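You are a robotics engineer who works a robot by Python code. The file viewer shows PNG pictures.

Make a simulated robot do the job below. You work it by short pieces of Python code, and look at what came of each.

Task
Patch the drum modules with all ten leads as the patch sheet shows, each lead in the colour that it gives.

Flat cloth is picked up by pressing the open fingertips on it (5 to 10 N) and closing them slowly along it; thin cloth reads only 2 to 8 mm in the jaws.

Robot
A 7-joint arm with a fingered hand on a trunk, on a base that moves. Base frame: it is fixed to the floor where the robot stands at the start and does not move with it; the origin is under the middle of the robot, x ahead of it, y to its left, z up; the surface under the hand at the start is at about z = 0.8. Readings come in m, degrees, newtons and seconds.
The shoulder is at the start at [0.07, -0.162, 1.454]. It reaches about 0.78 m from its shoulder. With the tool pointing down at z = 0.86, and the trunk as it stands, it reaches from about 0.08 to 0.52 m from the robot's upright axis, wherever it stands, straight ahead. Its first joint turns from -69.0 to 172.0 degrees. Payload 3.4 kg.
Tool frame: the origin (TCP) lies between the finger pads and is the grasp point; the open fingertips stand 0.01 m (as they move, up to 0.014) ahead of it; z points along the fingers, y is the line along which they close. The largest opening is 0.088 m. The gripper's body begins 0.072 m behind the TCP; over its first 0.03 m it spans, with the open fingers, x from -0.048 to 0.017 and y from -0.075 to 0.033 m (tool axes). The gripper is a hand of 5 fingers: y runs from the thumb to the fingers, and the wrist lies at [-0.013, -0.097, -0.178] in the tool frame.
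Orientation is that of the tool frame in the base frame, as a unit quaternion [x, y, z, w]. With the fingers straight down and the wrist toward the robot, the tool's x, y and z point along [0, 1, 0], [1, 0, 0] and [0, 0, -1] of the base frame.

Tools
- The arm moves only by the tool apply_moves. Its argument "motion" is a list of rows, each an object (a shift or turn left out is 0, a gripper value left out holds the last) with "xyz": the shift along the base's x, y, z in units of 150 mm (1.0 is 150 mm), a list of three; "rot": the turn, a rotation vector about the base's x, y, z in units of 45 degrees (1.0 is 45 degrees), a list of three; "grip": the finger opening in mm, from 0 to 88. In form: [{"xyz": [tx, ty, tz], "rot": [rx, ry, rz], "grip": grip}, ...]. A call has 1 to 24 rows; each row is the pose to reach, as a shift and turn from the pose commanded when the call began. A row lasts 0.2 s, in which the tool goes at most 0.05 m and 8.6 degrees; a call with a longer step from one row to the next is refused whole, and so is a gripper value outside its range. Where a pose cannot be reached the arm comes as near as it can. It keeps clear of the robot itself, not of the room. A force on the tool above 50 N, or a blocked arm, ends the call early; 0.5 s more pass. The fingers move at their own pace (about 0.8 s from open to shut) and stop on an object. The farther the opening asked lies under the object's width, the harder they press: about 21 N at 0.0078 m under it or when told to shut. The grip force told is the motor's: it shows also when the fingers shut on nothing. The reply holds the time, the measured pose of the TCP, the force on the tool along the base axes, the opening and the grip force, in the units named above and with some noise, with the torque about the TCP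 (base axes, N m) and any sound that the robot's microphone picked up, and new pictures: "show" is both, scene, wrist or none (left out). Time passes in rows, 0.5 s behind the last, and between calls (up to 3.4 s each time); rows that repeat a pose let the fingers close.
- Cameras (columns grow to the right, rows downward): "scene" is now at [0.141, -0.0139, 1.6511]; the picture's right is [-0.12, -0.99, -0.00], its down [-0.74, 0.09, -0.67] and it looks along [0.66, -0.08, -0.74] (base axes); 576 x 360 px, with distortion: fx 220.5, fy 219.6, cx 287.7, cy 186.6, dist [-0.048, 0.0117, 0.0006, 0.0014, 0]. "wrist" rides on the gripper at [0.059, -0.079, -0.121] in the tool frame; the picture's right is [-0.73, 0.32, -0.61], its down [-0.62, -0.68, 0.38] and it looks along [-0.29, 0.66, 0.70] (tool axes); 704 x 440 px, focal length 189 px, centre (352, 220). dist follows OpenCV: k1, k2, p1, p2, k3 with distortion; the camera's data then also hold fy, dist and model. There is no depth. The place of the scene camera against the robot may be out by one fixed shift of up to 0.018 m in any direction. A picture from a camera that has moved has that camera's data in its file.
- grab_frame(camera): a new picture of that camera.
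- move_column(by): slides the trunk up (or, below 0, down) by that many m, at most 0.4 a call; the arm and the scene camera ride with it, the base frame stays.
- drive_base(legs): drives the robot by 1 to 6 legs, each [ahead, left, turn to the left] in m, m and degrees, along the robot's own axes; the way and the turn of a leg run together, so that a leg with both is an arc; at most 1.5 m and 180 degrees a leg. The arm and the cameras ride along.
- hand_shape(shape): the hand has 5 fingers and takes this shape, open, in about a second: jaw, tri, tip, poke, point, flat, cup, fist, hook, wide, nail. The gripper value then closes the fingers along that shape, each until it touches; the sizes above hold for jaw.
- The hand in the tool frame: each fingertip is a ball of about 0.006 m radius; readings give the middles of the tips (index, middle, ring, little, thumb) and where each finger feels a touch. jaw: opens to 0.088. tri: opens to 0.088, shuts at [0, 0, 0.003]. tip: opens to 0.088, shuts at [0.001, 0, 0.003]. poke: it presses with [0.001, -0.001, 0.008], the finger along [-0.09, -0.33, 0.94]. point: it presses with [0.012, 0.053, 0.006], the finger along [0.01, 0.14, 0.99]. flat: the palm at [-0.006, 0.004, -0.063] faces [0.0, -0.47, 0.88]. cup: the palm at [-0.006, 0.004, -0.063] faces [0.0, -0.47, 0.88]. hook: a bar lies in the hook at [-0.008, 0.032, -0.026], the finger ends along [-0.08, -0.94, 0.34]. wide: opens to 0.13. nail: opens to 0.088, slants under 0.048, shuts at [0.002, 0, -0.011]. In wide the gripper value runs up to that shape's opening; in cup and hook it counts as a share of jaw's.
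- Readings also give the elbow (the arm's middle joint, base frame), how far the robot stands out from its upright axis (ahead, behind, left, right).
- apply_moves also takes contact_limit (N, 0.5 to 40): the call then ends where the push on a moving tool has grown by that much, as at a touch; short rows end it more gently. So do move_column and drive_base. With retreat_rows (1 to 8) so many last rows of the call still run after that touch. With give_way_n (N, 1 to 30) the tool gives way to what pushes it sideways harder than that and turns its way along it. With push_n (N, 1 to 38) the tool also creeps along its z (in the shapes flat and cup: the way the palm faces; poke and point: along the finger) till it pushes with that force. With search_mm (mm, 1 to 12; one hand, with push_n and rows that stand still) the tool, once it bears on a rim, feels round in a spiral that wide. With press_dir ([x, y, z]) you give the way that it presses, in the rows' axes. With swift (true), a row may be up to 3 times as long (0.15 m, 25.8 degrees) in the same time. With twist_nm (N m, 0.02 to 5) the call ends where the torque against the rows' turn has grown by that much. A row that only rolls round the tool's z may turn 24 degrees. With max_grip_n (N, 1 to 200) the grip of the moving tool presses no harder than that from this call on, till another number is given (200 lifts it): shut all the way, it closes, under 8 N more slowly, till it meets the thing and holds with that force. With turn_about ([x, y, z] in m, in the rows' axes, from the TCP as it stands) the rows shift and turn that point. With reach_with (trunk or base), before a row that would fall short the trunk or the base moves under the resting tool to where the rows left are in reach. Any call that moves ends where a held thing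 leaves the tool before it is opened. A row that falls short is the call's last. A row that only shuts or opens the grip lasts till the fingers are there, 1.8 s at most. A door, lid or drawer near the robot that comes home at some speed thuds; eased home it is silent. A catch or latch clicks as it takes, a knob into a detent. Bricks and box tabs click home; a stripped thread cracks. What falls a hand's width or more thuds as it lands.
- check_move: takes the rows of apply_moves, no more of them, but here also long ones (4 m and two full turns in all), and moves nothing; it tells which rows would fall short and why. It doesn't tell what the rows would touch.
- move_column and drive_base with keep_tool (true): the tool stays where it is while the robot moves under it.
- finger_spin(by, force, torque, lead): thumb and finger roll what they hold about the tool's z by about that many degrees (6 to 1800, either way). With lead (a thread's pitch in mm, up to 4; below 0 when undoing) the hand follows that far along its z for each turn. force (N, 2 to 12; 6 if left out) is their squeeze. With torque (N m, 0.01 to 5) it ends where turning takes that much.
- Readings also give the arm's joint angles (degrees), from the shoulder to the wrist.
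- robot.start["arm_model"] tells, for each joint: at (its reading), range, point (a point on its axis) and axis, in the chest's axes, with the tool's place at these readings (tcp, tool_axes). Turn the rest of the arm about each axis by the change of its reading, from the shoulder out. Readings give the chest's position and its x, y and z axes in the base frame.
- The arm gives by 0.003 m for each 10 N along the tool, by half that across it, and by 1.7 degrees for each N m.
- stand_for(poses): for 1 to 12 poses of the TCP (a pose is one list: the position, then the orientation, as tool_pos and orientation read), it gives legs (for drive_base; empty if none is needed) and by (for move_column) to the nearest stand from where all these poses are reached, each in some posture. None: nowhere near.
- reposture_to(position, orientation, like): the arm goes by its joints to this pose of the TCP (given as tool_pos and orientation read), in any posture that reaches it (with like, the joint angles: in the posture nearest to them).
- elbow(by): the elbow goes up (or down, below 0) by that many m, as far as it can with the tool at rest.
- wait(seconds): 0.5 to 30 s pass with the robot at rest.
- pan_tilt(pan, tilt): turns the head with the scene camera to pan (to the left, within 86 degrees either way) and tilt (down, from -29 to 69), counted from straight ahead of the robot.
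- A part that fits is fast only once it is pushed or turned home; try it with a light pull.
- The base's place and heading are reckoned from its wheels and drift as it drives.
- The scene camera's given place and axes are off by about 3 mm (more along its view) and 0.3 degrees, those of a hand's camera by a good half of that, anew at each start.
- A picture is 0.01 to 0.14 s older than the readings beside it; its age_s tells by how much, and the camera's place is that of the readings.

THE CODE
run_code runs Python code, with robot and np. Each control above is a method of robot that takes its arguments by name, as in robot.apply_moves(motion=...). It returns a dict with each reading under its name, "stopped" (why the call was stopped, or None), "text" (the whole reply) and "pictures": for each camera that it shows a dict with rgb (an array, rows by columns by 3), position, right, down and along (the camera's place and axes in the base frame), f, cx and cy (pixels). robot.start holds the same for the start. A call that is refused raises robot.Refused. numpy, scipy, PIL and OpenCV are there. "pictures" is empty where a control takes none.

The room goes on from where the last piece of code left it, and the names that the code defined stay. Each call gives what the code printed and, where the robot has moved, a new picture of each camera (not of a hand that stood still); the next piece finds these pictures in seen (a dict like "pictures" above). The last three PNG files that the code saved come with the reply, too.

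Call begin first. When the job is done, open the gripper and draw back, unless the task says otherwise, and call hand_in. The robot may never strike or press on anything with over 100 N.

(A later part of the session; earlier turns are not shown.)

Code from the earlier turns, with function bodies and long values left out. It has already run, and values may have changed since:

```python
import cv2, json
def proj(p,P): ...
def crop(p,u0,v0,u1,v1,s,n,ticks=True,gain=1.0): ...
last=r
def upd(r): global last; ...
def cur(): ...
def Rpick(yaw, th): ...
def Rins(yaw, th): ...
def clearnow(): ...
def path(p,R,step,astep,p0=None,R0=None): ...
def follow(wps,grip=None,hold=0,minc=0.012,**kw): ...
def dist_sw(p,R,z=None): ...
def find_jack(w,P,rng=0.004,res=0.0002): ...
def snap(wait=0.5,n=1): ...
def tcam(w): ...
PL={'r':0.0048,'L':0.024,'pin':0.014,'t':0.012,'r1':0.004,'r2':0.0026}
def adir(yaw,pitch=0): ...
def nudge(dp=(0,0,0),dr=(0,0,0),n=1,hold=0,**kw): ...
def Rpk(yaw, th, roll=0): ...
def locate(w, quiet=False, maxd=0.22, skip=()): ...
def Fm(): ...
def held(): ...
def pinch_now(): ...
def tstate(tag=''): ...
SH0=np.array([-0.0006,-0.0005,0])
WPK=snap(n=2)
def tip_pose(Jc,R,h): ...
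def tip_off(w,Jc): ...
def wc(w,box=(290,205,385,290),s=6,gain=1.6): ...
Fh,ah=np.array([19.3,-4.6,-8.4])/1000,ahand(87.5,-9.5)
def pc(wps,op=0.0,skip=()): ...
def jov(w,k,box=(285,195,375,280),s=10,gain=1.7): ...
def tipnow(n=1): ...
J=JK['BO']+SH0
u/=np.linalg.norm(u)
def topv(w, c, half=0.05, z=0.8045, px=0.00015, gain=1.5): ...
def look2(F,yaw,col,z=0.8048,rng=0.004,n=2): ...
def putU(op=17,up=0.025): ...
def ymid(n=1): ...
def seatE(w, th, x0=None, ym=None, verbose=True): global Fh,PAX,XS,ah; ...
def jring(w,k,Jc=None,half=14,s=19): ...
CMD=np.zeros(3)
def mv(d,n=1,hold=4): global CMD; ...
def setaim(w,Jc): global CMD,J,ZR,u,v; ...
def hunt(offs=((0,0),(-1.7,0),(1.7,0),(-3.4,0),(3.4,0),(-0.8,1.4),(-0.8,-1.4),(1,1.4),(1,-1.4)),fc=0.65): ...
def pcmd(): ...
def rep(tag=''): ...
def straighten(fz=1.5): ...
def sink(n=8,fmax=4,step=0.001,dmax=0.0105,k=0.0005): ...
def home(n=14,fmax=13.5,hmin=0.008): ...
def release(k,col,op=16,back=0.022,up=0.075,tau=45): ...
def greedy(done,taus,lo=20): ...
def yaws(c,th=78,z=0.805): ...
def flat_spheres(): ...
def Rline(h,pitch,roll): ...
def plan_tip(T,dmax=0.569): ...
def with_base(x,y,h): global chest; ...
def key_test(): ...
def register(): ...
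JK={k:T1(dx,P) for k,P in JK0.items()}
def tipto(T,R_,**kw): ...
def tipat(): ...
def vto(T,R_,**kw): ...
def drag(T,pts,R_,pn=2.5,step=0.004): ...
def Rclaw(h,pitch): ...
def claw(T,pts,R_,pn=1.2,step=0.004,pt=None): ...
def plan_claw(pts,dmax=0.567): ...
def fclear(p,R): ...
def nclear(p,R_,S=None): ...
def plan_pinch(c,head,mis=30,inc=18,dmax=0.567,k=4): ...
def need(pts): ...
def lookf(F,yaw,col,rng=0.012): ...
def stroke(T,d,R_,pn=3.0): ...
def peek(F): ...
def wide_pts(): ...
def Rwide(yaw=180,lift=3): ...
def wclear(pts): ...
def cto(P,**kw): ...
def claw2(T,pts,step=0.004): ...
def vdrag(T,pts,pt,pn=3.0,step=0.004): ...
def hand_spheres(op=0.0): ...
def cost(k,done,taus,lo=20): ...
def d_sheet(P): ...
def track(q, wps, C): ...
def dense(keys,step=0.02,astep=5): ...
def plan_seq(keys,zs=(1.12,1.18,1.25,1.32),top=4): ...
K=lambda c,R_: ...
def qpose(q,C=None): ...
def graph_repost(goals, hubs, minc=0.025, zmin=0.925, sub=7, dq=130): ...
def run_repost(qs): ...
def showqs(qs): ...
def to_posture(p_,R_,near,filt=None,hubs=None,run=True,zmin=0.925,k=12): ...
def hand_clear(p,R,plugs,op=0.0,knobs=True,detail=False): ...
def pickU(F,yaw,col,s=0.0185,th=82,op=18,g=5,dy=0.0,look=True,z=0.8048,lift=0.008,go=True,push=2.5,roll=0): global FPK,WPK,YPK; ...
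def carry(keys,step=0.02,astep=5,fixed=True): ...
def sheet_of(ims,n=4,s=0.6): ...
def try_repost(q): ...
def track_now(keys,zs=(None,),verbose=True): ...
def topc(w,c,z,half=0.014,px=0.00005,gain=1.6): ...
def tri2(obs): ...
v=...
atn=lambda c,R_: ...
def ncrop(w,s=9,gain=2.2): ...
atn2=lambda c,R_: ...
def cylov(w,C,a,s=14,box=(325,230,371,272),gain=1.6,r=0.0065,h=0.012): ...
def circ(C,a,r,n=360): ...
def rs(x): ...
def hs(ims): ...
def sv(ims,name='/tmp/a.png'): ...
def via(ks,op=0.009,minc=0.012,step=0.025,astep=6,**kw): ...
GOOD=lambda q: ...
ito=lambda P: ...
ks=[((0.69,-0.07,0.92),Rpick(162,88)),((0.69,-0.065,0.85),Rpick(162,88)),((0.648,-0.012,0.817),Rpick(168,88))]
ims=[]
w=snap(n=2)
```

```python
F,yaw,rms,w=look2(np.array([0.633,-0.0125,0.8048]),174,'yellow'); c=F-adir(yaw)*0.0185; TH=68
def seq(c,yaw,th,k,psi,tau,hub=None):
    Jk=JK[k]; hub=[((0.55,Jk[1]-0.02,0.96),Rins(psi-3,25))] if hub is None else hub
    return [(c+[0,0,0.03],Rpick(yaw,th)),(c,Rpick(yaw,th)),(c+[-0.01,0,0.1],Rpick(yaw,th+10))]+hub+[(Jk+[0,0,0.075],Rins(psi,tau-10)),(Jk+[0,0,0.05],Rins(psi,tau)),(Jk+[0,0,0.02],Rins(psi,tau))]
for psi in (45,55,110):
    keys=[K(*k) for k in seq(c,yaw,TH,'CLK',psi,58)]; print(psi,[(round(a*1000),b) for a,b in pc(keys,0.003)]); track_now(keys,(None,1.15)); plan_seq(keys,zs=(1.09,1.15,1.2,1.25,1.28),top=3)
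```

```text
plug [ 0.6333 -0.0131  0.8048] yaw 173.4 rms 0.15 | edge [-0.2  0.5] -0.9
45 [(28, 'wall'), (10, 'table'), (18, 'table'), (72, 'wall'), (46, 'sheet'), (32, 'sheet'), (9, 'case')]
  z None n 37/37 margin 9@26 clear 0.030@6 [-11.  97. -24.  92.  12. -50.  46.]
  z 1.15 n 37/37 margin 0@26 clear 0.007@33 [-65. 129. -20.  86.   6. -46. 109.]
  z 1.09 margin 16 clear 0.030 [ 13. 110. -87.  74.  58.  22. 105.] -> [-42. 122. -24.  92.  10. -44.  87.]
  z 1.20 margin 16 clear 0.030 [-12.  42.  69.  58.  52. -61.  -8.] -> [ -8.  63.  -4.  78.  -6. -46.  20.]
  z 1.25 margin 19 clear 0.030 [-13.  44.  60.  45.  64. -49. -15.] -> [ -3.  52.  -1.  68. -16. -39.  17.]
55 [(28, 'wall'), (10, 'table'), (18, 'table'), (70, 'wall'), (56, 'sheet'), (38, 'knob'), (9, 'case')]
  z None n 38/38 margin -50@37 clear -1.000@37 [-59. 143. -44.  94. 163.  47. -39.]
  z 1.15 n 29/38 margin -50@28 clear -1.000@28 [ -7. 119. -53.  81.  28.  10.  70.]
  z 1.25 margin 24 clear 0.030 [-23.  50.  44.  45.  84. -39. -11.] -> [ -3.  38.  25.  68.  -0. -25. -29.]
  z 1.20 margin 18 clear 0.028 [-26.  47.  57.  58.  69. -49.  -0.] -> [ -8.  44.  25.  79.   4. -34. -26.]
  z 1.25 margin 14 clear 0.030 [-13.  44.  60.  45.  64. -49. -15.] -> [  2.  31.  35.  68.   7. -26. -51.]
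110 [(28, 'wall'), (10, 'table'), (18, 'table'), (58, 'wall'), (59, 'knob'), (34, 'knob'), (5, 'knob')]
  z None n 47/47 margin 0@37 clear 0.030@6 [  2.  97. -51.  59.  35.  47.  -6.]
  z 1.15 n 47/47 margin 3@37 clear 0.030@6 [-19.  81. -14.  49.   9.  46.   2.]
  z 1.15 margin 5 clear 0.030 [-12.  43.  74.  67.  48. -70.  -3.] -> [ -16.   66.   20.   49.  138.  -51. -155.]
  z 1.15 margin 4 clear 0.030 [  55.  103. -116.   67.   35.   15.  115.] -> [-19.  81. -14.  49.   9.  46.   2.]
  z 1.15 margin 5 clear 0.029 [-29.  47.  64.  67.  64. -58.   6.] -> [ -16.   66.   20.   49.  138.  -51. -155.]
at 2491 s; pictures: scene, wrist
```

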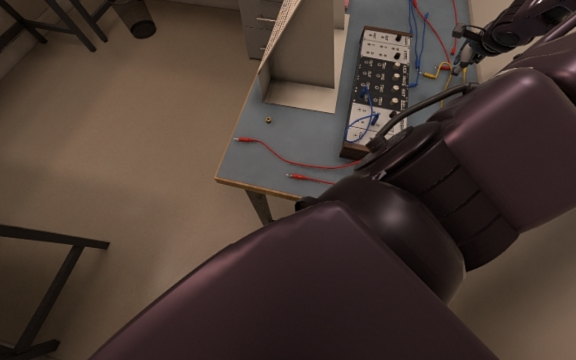

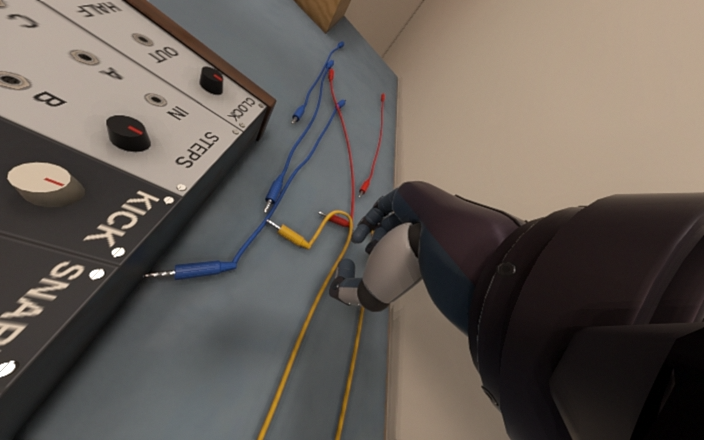

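```python
def fto(p,R_,step=0.015,astep=5,**kw): return follow(path(p,R_,step,astep),**kw)
def pickF(F,yaw,col,s=0.0185,th=68,op=18,g=5,z=0.8048,lift=0.008,look=True,push=1.2):
    global WPK,FPK,YPK
    PP=np.array([0.002,0,-0.0082]); R_=Rpk(yaw,th,0); pt=F-adir(yaw)*s-R_.apply(PP)
    if look:
        pl=F-adir(yaw)*0.03-R_.apply(PP)+[0,0,0.018]
        if np.linalg.norm(cur()[0]-pl)>0.035: fto(pl+[0,0,0.02],R_,grip=op)
        fto(pl,R_,grip=op); F2,y2,rms,w=look2(F,yaw,col,z=z)
        if np.linalg.norm(F2-F)>0.006 or abs((y2-yaw+180)%360-180)>14 or rms>0.36: print('  fit differs'); FPK,YPK=F2,y2; return None
        F,yaw=F2,y2; R_=Rpk(yaw,th,0); pt=F-adir(yaw)*s-R_.apply(PP)
    FPK,YPK=F,yaw
    fto(pt+[0,0,0.015],R_,grip=op); fto(pt+[0,0,0.007],R_,step=0.006,hold=2)
    r=nudge([0,0,-0.011],n=5,contact_limit=2.5)
    upd(robot.apply_moves(motion=[{}]*4,push_n=push,press_dir=[0,0,-1])); dz=(cur()[0][2]-pt[2])*1000; print('  down %.1f'%dz,end='')
    if dz>3.5: print(' stands on something'); WPK=snap(n=2); nudge([0,0,0.015],n=3); return False
    upd(robot.apply_moves(motion=[{'grip':0}]*4,push_n=push,press_dir=[0,0,-1],max_grip_n=g)); tstate('  shut %.1f'%((cur()[0][2]-pt[2])*1000))
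    WPK=snap(wait=0,n=2)
    r=nudge([0,0,lift],n=3,hold=2); tstate('  lift')
    return r['stopped'] is None and held()
ok=pickF(F,yaw,'yellow',th=68); print(ok,last['joint angles'])
if ok:
    XS=(19,-8.5,-5); w=snap(n=3); sv([seatE(w,TH),IML])
else: sv([IML])
```

```text
plug [ 0.6325 -0.0135  0.8048] yaw 171.5 rms 0.16 | edge [-0.4  0.5] -0.0
  down -0.8  shut -1.3 w 5.8 f 4.7 Fz 0.6 sep 16.9 I[  2.9   5.8 -11.5] T[  1.7 -11.  -12.5] t0[-0.4 -2.7  1.3] t4[0.1 4.2 1.7]
  lift w 5.4 f 5.5 Fz 0.1 sep 16.9 I[  2.9   5.8 -11.5] T[  1.7 -11.  -12.5] t0[ 0.3 -4.5  2.3] t4[0.4 3.8 2.7]
True [0.6, 109.0, -82.6, 75.8, 80.0, 25.1, 89.1]
  seat front [21.1 -5.5 -3.6] z -11.1 phi -8.2 ym -2.6 tip [33.9 -7.5  1.6] n 43 rms 0.85
at 2502 s; pictures: scene, wrist, a.png
```

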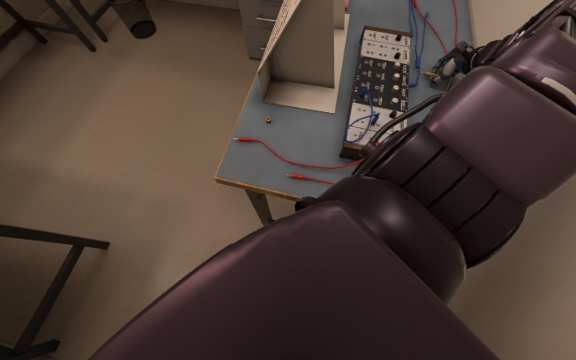

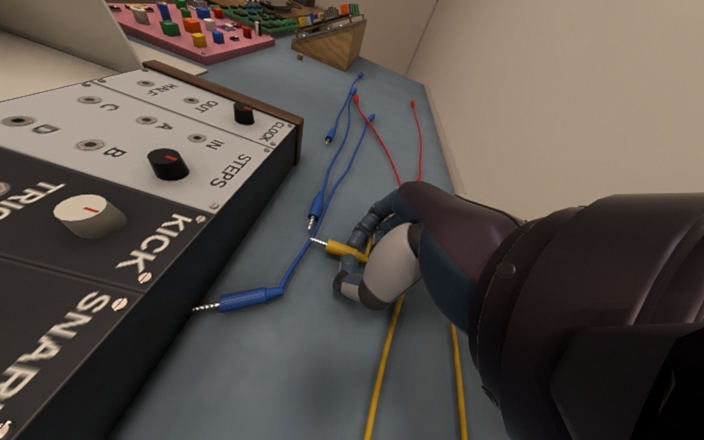

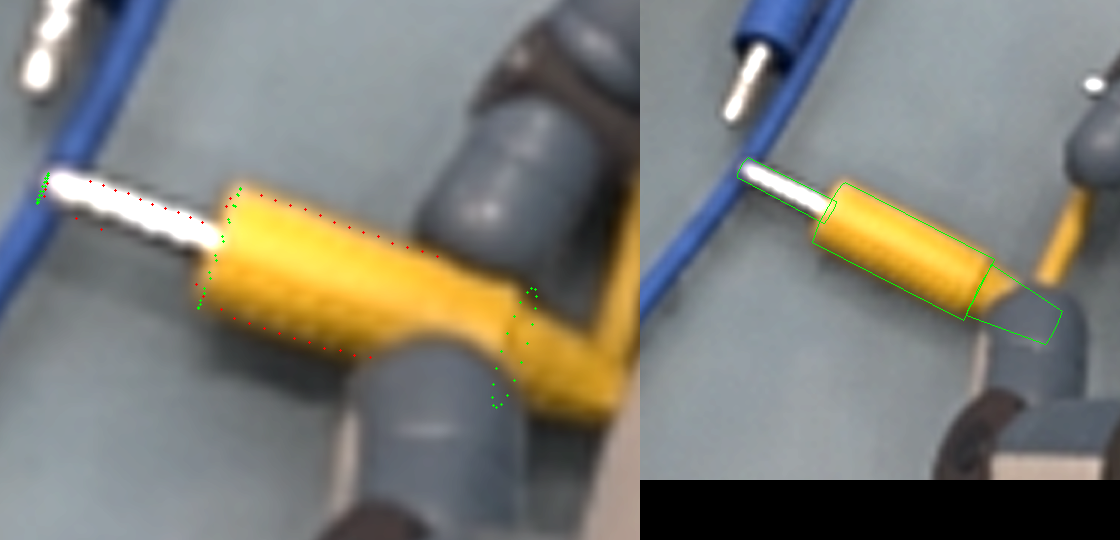

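```python
k_='CLK'; PSI_,TAU=45,58; ims=[]; ks=seq(pinch_now()-[0,0,0.008],YPK,TH,k_,PSI_,TAU)[2:5]
o=track_now([K(*k) for k in ks])
ok=carry(ks)
if ok:
    R=Rins(PSI_,TAU); fto(*( (tip_pose(JK[k_]+SH0,R,0.02),R) if not isinstance(tip_pose(JK[k_]+SH0,R,0.02),tuple) else tip_pose(JK[k_]+SH0,R,0.02)),hold=2); w=snap(n=3); tstate()
    im=seatE(w,TH); sv([im,jov(w,k_,s=7)]); sv(sheet_of(ims),'/tmp/b.png') if isinstance(sheet_of(ims),np.ndarray) else None; print(last['joint angles'],clearnow(),tipnow()-JK[k_])
```

```text
z None n 24/24 margin 13@18 clear 0.034@0 [ -2. 110. -33.  93.  33. -38.  43.]
   [ 0.642 -0.02   0.905] w 5.4 f 4.8 [-10.6, 126.6, -75.0, 85.9, 70.6, 19.5, 102.2]
   [0.55  0.028 0.96 ] w 5.4 f 5.1 [-15.7, 133.4, -54.9, 84.8, 48.6, 11.6, 69.4]
   [0.495 0.048 0.92 ] w 5.3 f 4.5 [-12.5, 117.1, -32.4, 93.9, 28.2, -33.5, 58.4]
 w 5.3 f 5.0 Fz 0.1 sep 16.9 I[  2.9   5.8 -11.5] T[  1.7 -11.  -12.5] t0[ 0.4 -3.8  1.6] t4[-1.1  4.   2. ]
  seat front [21.5 -5.  -2.3] z -10.0 phi -6.6 ym -2.6 tip [34.4 -6.6  2.9] n 50 rms 0.75
[-18.6, 109.6, -24.7, 93.4, 16.2, -45.8, 57.2] 0.035646006594064625 [-0.0007  0.0002  0.0174]
at 2512 s; pictures: scene, wrist, a.png, o.png
```

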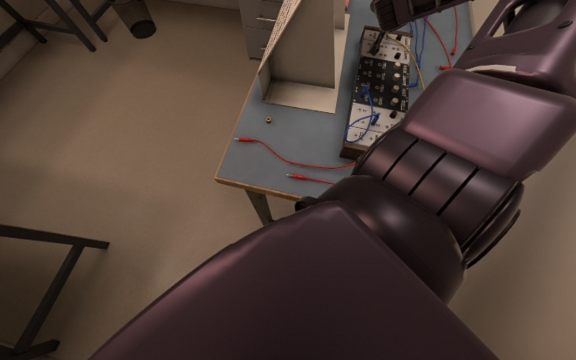

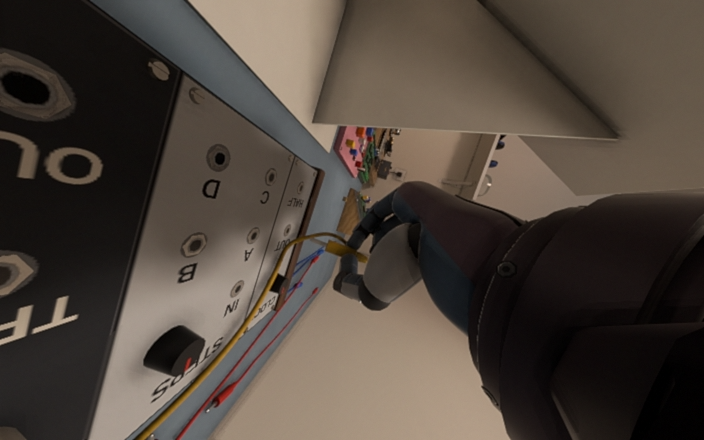

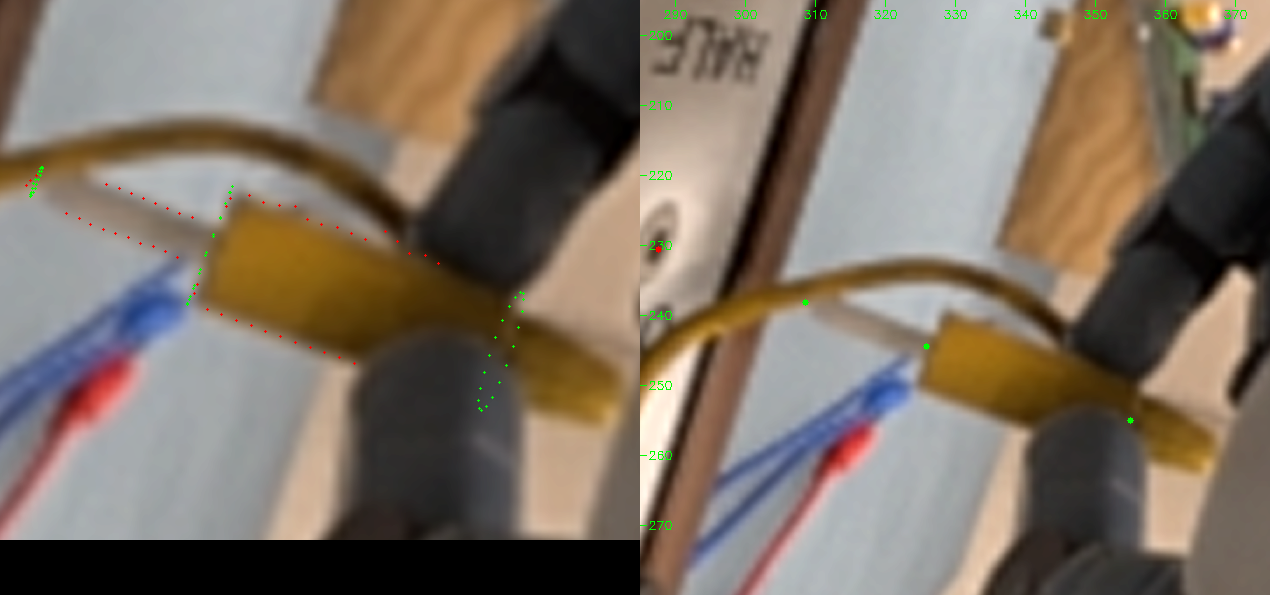

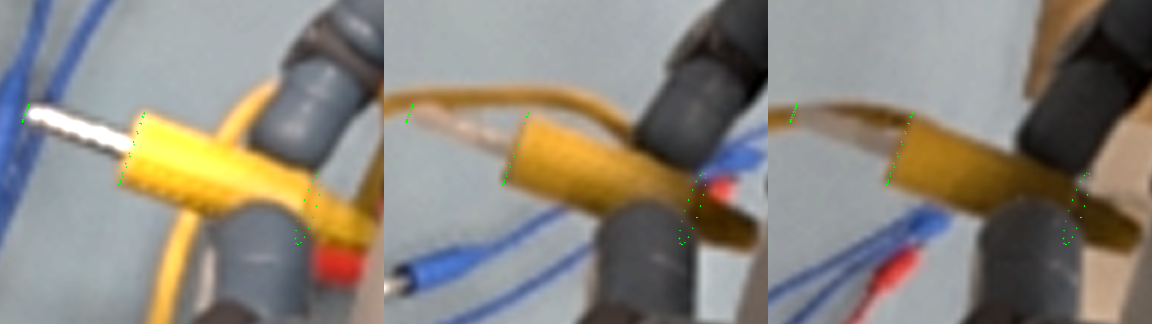

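```python
print(locate(w)); Jc=JK[k_]+SH0
f=find_jack(w,Jc); print(f,proj(w,Jc))
sv([jring(w,k_),jring(w,'A'),jring(w,'IN')])
```

```text
panel shift [-0.67 -0.42 -0.4 ] n 7 res 0.08
[-0.0007 -0.0004 -0.0004]
(array([287.3829, 230.272 ]), 0.8040637721351958, array([0.4942, 0.0473, 0.8451])) [[287.6357 230.7103]]
at 2512 s; pictures: a.png
```

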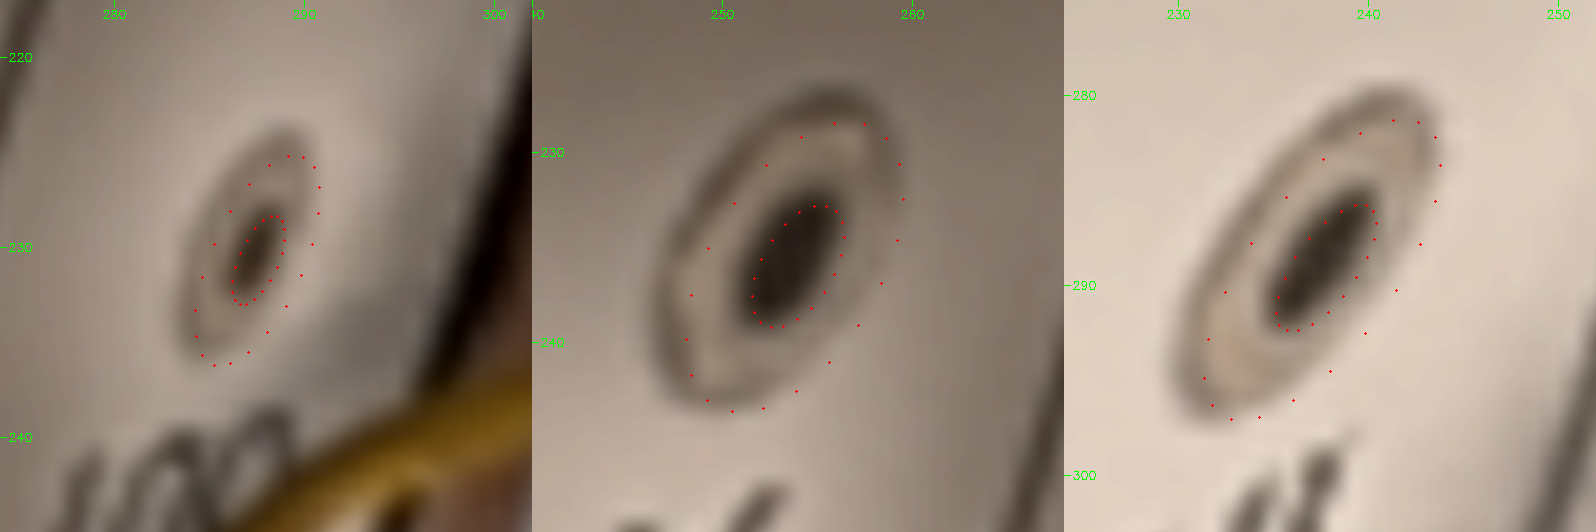

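```python
setaim(w,JK[k_]+locate(w,quiet=True)); print(CMD, np.round(cur()[1].apply(ah),3))
got=hunt(offs=((0,0),)); print(got,ZR); w2=snap(n=2); sv([jov(w2,k_,box=(290,205,375,275),s=10)])
```

```text
[0.     0.0007 0.0178] [-0.041 -0.203 -0.978]
   (0, 0) cmd z -0.5 | read u -0.0 v -1.5 z -0.3 | F 0.4 -0.2 1.5 w 5.3
False [np.float64(8.571428571428564e-05)]
at 2519 s; pictures: scene, wrist, a.png
```

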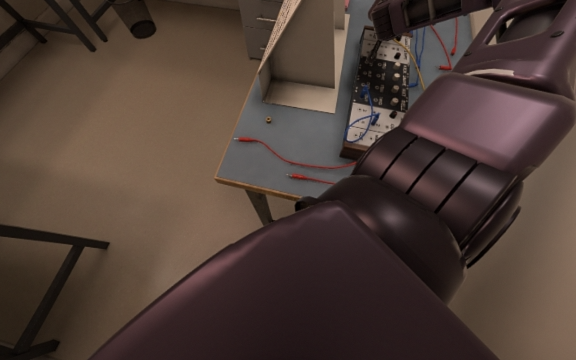

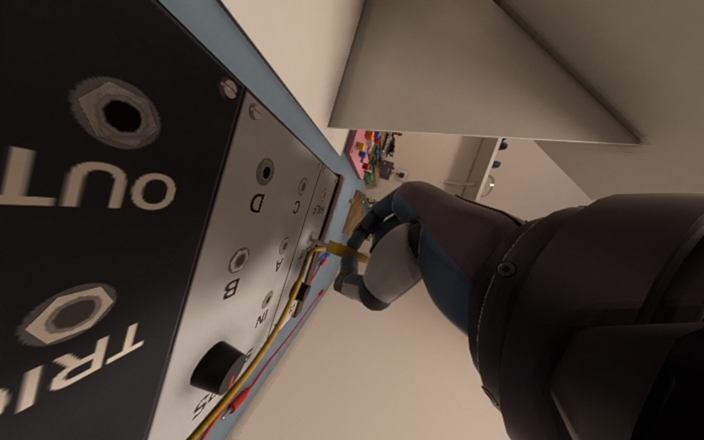

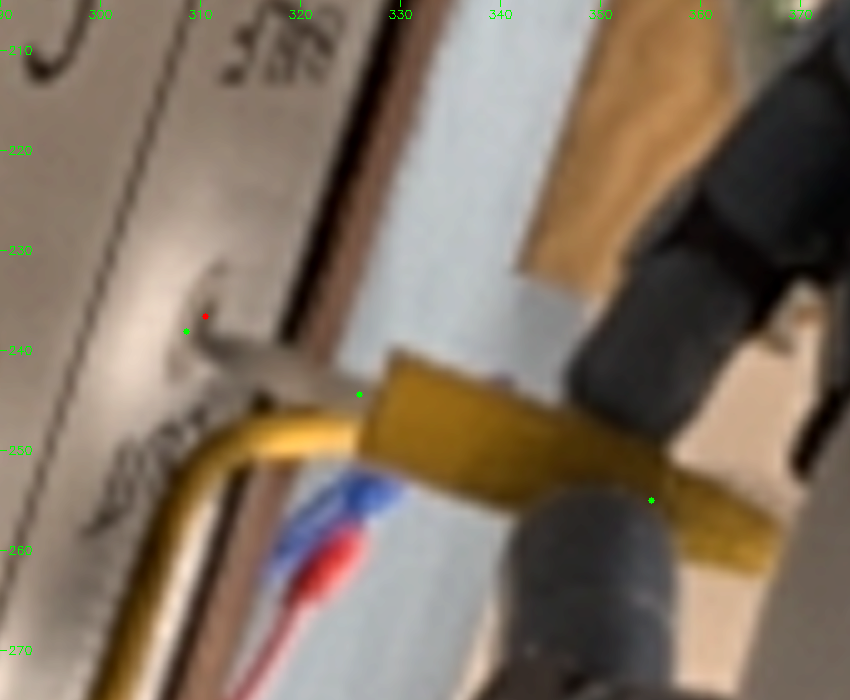

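```python
mv([0,0,0.004],hold=1); mv(v*0.002,hold=3); w=snap(n=3); im=seatE(w,TH); print(np.round(tip_off(w,J)*1000,1),'u,v',np.round(tip_off(w,J)@np.array([u,v]).T*1000,1)); sv([im,jov(w,k_,box=(295,220,345,265),s=14,gain=2.0)])
```

```text
seat front [20.8 -3.8 -1.6] z -9.0 phi -3.5 ym -2.6 tip [33.8 -4.7  3.6] n 48 rms 0.58
[ 1.8 -2.9 -3. ] u,v [-2.4 -2.4]
at 2521 s; pictures: scene, wrist, a.png
```

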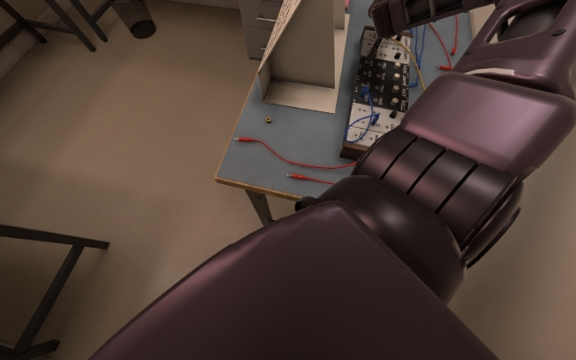

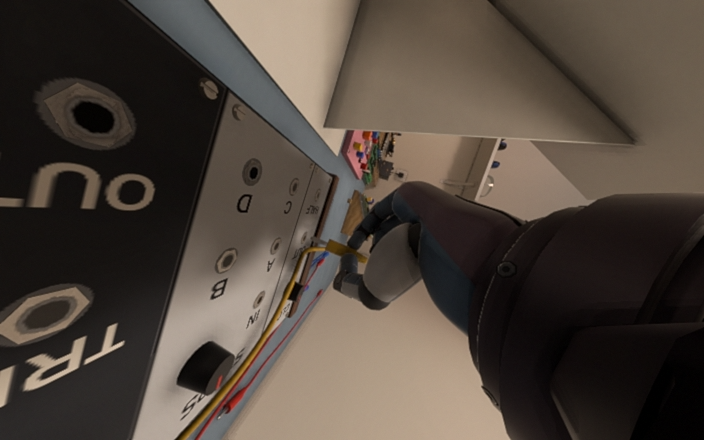

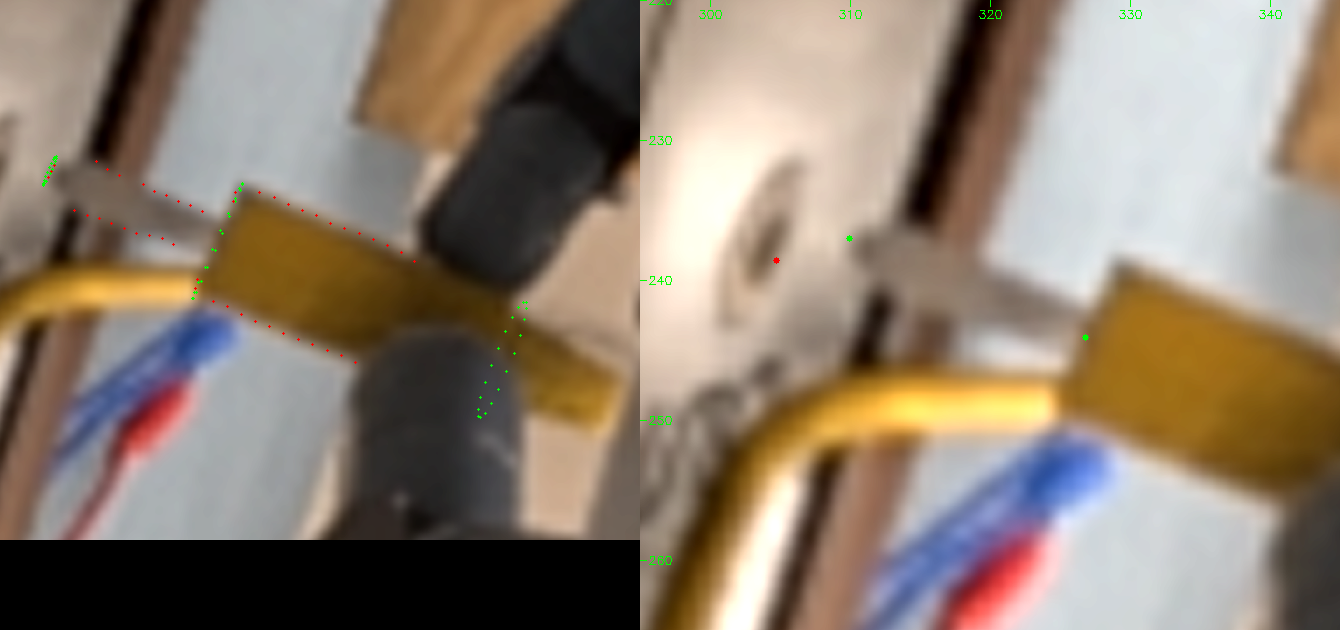

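```python
f=find_jack(w,JK[k_]+SH0); print(f); setaim(w,np.r_[f[2][:2],JK[k_][2]+locate(w)[2]]); print(np.round(CMD@np.array([u,v,[0,0,1]]).T*1000,1))
got=hunt(offs=((0,0),(1.7,0),(-1.7,0),(3.4,0),(-3.4,0))); print(got,np.round(np.array(ZR)*1000,1)); w2=snap(n=2); sv([jov(w2,k_,box=(295,220,345,265),s=14,gain=2.0)])
```

```text
(array([304.1092, 237.6126]), 0.8347952671422224, array([0.4936, 0.0459, 0.8451]))
  panel shift [-0.75  0.01 -0.91] n 7 res 0.13
[4.6 1.9 3.5]
   (0, 0) cmd z -1.5 | read u 0.2 v -0.5 z -1.1 | F 0.5 0.2 1.1 w 4.7
   (1.7, 0) cmd z -2.0 | read u 1.6 v -1.4 z -0.7 | F 0.4 0.5 1.2 w 4.9
   (-1.7, 0) cmd z -2.2 | read u -0.7 v 0.4 z -1.0 | F 0.1 0.3 0.7 w 3.0
   (3.4, 0) cmd z -0.4 | read u 3.5 v -0.8 z 1.3 | F 0.3 0.2 1.2 w 3.0
   (-3.4, 0) cmd z -0.2 | read u -2.9 v 0.1 z 1.9 | F 0.2 -0.1 1.4 w 2.9
False [-1.2 -1.6 -2.1  0.   0.4]
at 2549 s; pictures: scene, wrist, a.png
```

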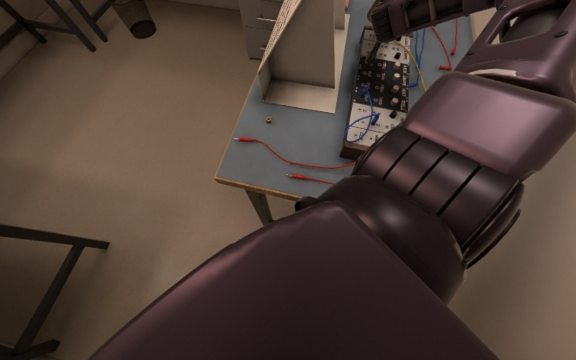

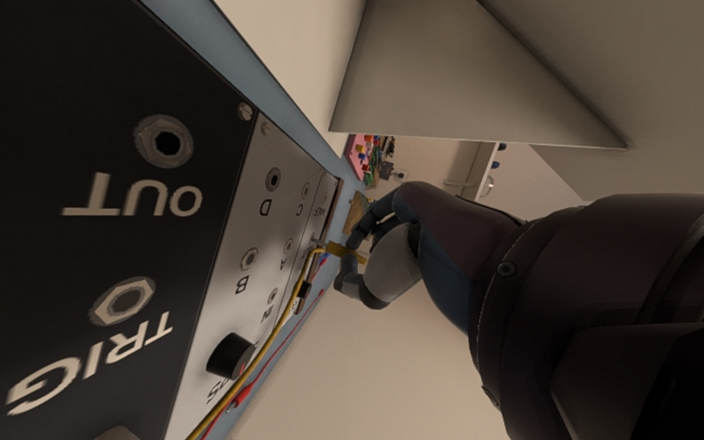

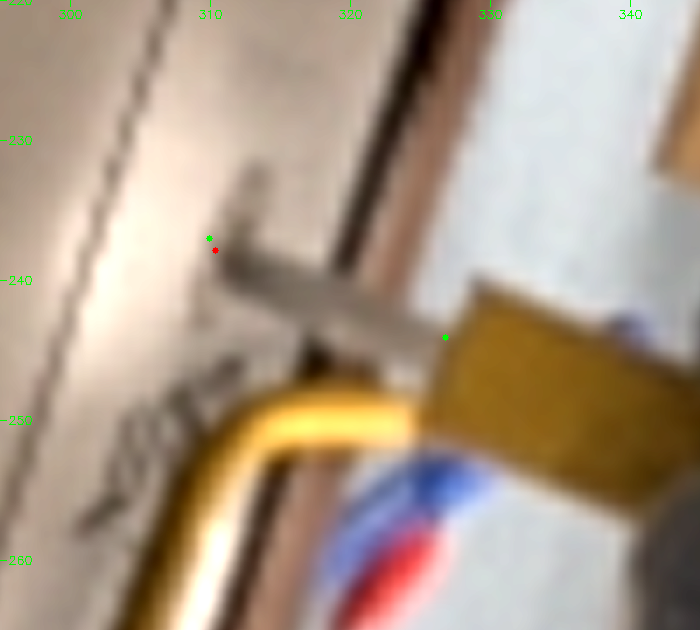

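```python
tip0=Fh+ah*PL['pin']; mv([0,0,0.003],hold=3); w=snap(n=3); im=seatE(w,TH); dt=cur()[1].apply(Fh+ah*PL['pin']-tip0); print('tip change u,v,z',np.round(dt@np.array([u,v,[0,0,1]]).T*1000,1), 'axis',np.round(cur()[1].apply(ah)@np.array([u,v,[0,0,1]]).T,2))
mv(np.r_[(u*-0.0003+v*0.0002-CMD)[:2],0],hold=2); mv([0,0,0.0005-CMD[2]])
while Fm()[2]<0.65 and CMD[2]>-0.003: mv([0,0,-0.0005])
rep('in'); print(CMD); w2=snap(n=2); sv([im,jov(w2,k_,box=(295,220,345,265),s=12,gain=2.0)])
```

```text
seat front [21.1 -2.7 -0.2] z -7.8 phi 0.1 ym -2.8 tip [34.1 -2.7  5. ] n 48 rms 0.63
tip change u,v,z [ 1.9  1.2 -1. ] axis [-0.15  0.09 -0.99]
  in pinch cmd 4.7 -2.9 h 32.6 read 6.6 -2.6 32.4 | F 0.0 -0.1 1.0 w 3.3 g 5 
[-0.0003 -0.0002 -0.001 ]
at 2556 s; pictures: scene, wrist, a.png
```

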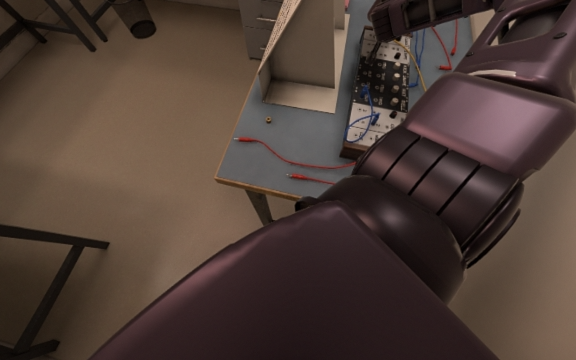

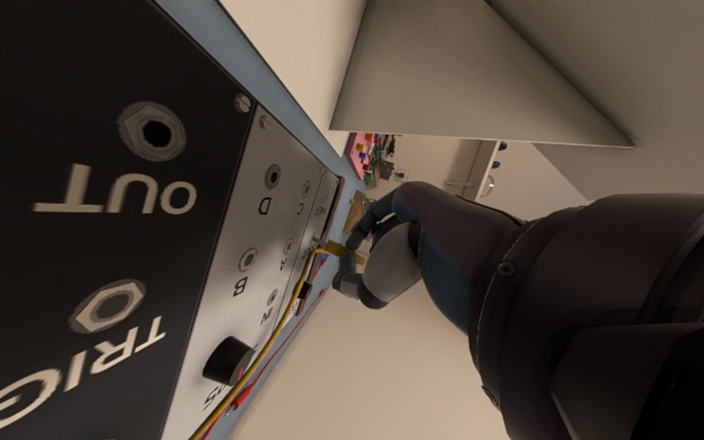

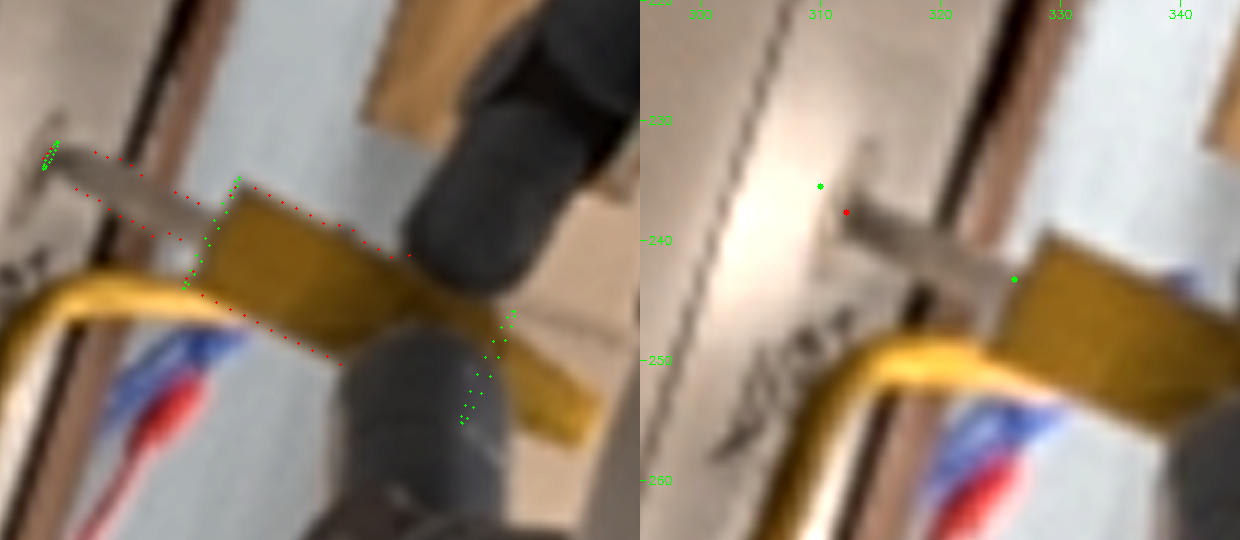

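```python
CMD=CMD+[0,0,-0.001]
ok=straighten(); w2=snap(n=2)
if ok: sink(4,fmax=3.3)
w3=snap(n=2); sv([jov(x,k_,box=(300,220,370,270),s=10,gain=2.0) for x in (w2,w3)])
```

```text
str pinch cmd 3.5 -2.2 h 31.6 read 6.7 -0.9 33.1 | F 0.1 -0.0 0.7 w 3.3 g 5 
  str pinch cmd 2.3 -1.4 h 31.1 read 3.2 -0.6 32.0 | F 0.3 0.3 0.8 w 3.3 g 5 
  str pinch cmd 1.1 -0.7 h 30.6 read 4.7 0.8 32.5 | F -0.0 -0.0 0.3 w 3.3 g 5 
  str pinch cmd 0.0 0.0 h 30.1 read 1.9 0.5 31.4 | F 0.1 -0.0 1.1 w 3.3 g 5 
   pinch cmd 0.0 0.0 h 29.1 read 2.3 1.4 31.2 | F 0.2 0.1 1.6 w 3.3 g 5 
   pinch cmd 0.0 0.0 h 28.1 read 1.8 1.9 29.2 | F -0.3 0.1 1.2 w 3.3 g 3 
   pinch cmd 0.0 0.0 h 27.1 read 1.3 2.2 28.9 | F 0.2 0.1 1.1 w 3.3 g 3 
   pinch cmd 0.0 0.0 h 26.1 read 0.3 1.6 27.4 | F -0.2 -0.2 0.4 w 3.2 g 3
at 2566 s; pictures: scene, wrist, a.png
```

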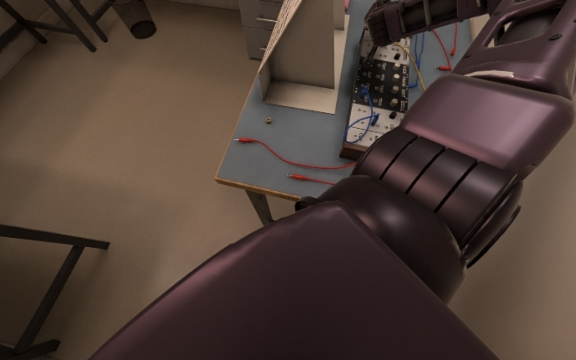

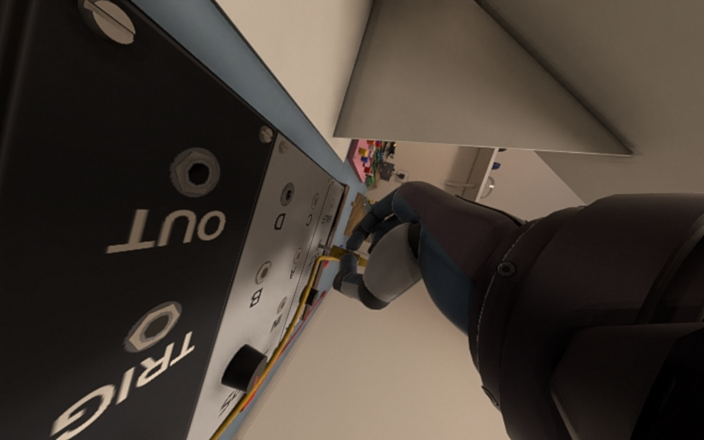

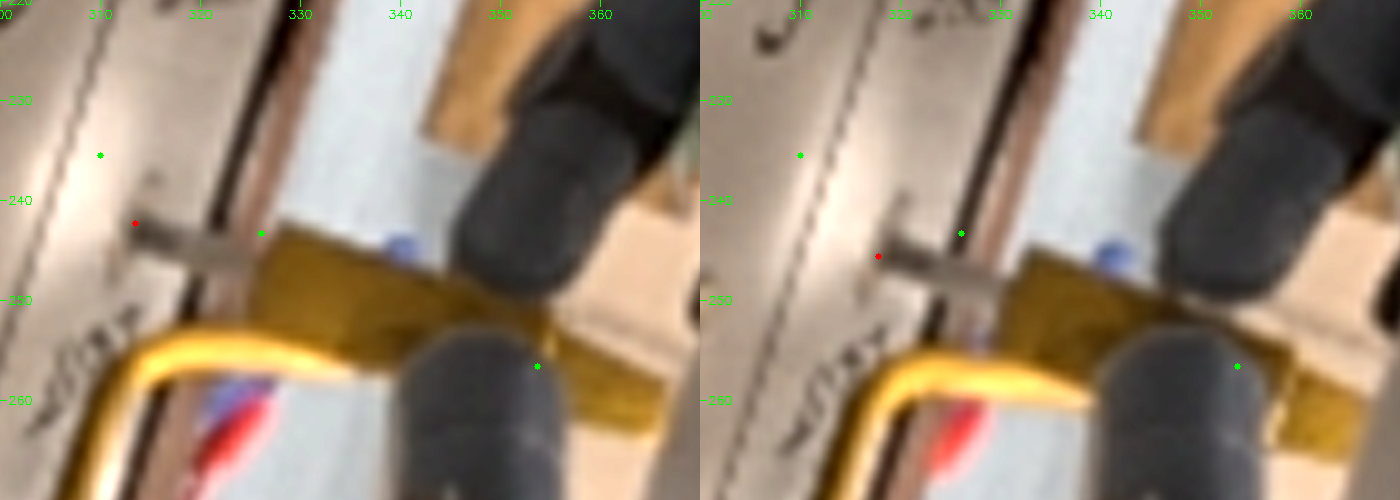

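```python
w=snap(n=4); tstate(); print(last['text'][last['text'].find('grip_width'):][:520])
c=tcam(w); p_,R_=cur(); im=crop(w,300,222,380,276,16,None,gain=2.6,ticks=True)
for h in np.arange(0,0.05,0.005):
    for q in ((proj(w,J+[0,0,h])-[300,222])*16).astype(int): cv2.circle(im,tuple(q),3,(255,0,0),-1)
for P in np.array(w['tips'])[[0,4]]:
    q=((proj(c,P)[0]-[300,222])*16).astype(int); cv2.drawMarker(im,tuple(q),(0,255,0),cv2.MARKER_CROSS,14,1); print(np.round((p_+R_.apply(P)-J)@np.array([u,v,[0,0,1]]).T*1000,1))
sv([im])
```

```text
w 3.1 f 2.5 Fz 0.1 sep 16.3 I[  3.6   4.8 -10.6] T[  1.8 -11.4 -10.8] t0[-3.3 -3.   5. ] t4[-3.3  4.3  5.6]
grip_width: 0.0031
grasp_force: 2.5
shape: nail
fingertips: [[0.0036, 0.0048, -0.0106], [-0.0074, -0.0028, -0.0448], [-0.0211, -0.005, -0.0514], [-0.0306, -0.0063, -0.0557], [0.0018, -0.0114, -0.0108]]
touch: [[0.0003, 0.0018, -0.0056], -, -, -, [-0.0015, -0.0071, -0.0052]]
joint angles: [-21.7, 104.7, -20.4, 94.3, 12.7, -49.7, 56.4]
elbow: [0.6078, -0.2573, 1.1443]
trunk travel left (down, up): [-0.577, 0.363]
robot x, y, heading: [0.44, -0.704, 144.9]
stands out: [0.435, 0.261, 0.261, 0.659]
chest position: [0.44
[ 1.8  9.8 27.9]
[-6.  -4.5 29.5]
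at 2567 s; pictures: scene, wrist, a.png
```

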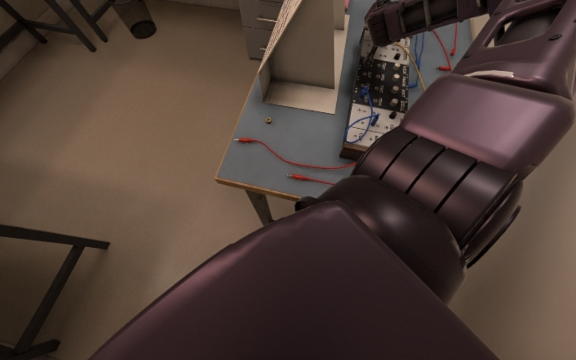

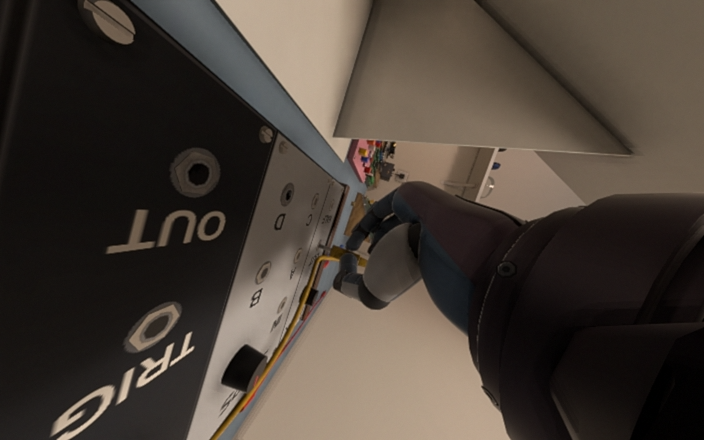

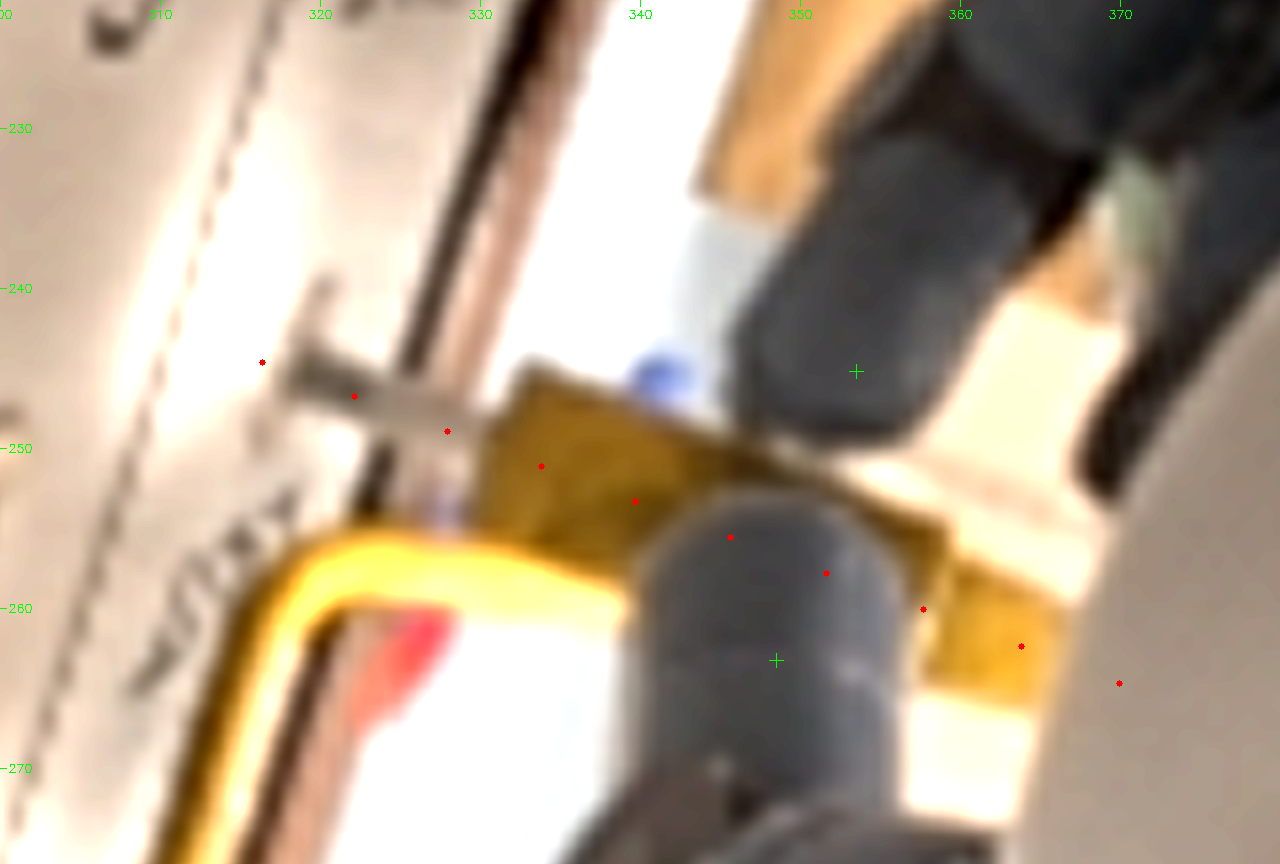

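```python
hd=adir(PSI_)
d=hd*0.0085+np.array([0,0,0.002]); rows=[{'grip':14},{'grip':14,'xyz':(d*0.3/0.15).tolist()},{'grip':14,'xyz':(d*0.7/0.15).tolist()},{'grip':14,'xyz':(d/0.15).tolist()},{'grip':14,'xyz':(d/0.15).tolist()}]
upd(robot.apply_moves(motion=rows)); CMD=CMD+d
def jax(w,s=12,box=(300,215,385,280),gain=2.4):
    c=tcam(w); im=crop(w,*box,s,None,gain=gain,ticks=True)
    for h in np.arange(0,0.05,0.005):
        for q in ((proj(w,J+[0,0,h])-box[:2])*s).astype(int): cv2.circle(im,tuple(q),3,(255,0,0),-1)
    for P in np.array(w['tips'])[[0,4]]:
        q=((proj(c,P)[0]-box[:2])*s).astype(int); cv2.drawMarker(im,tuple(q),(0,255,0),cv2.MARKER_CROSS,14,1)
    return im
w=snap(n=3); tstate(); sv([jax(w)])
```

```text
w 14.7 f 0.0 Fz -0.1 sep 27.1 I[  3.   13.1 -10.9] T[  1.7 -14.  -11.5]
at 2569 s; pictures: scene, wrist, a.png
```

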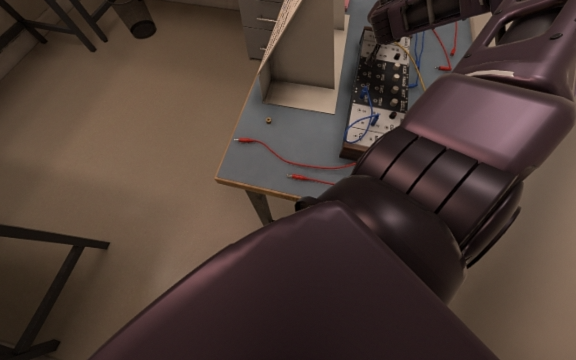

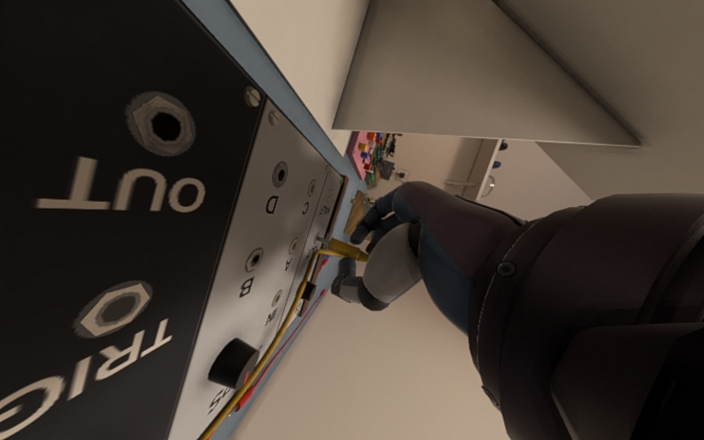

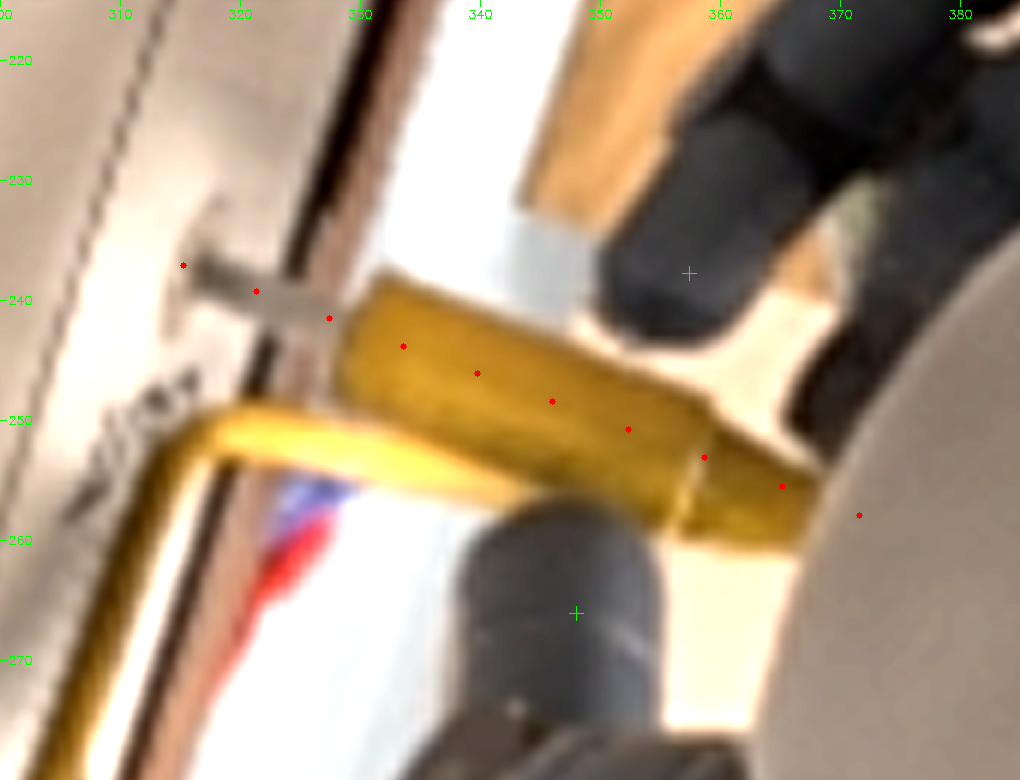

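```python
upd(robot.apply_moves(motion=[{'grip':0}]*6,max_grip_n=6)); tstate('shut'); w=snap(n=3); tstate(); p_,R_=cur(); T=np.array(w['tips'])[[0,4]]
UV=np.array([u,v,[0,0,1]]).T; print('mid',np.round((p_+R_.apply(T.mean(0))-J)@UV*1000,1),'F',np.round(Fm()@UV,1)); sv([jax(w)])
```

```text
shut w 5.7 f 5.6 Fz 0.1 sep 17.5 I[  2.8   7.4 -10.8] T[  1.6 -10.  -11.8] t0[ 0.3 -3.9  0.2] t4[2.  4.6 0.2]
 w 5.7 f 6.2 Fz 0.5 sep 17.5 I[  2.8   7.4 -10.8] T[  1.6 -10.  -11.8] t0[ 0.  -3.3 -0.1] t4[1.  4.6 0.2]
mid [ 7.2 -0.6 30.3] F [0.  0.2 0.5]
at 2572 s; pictures: scene, wrist, a.png
```

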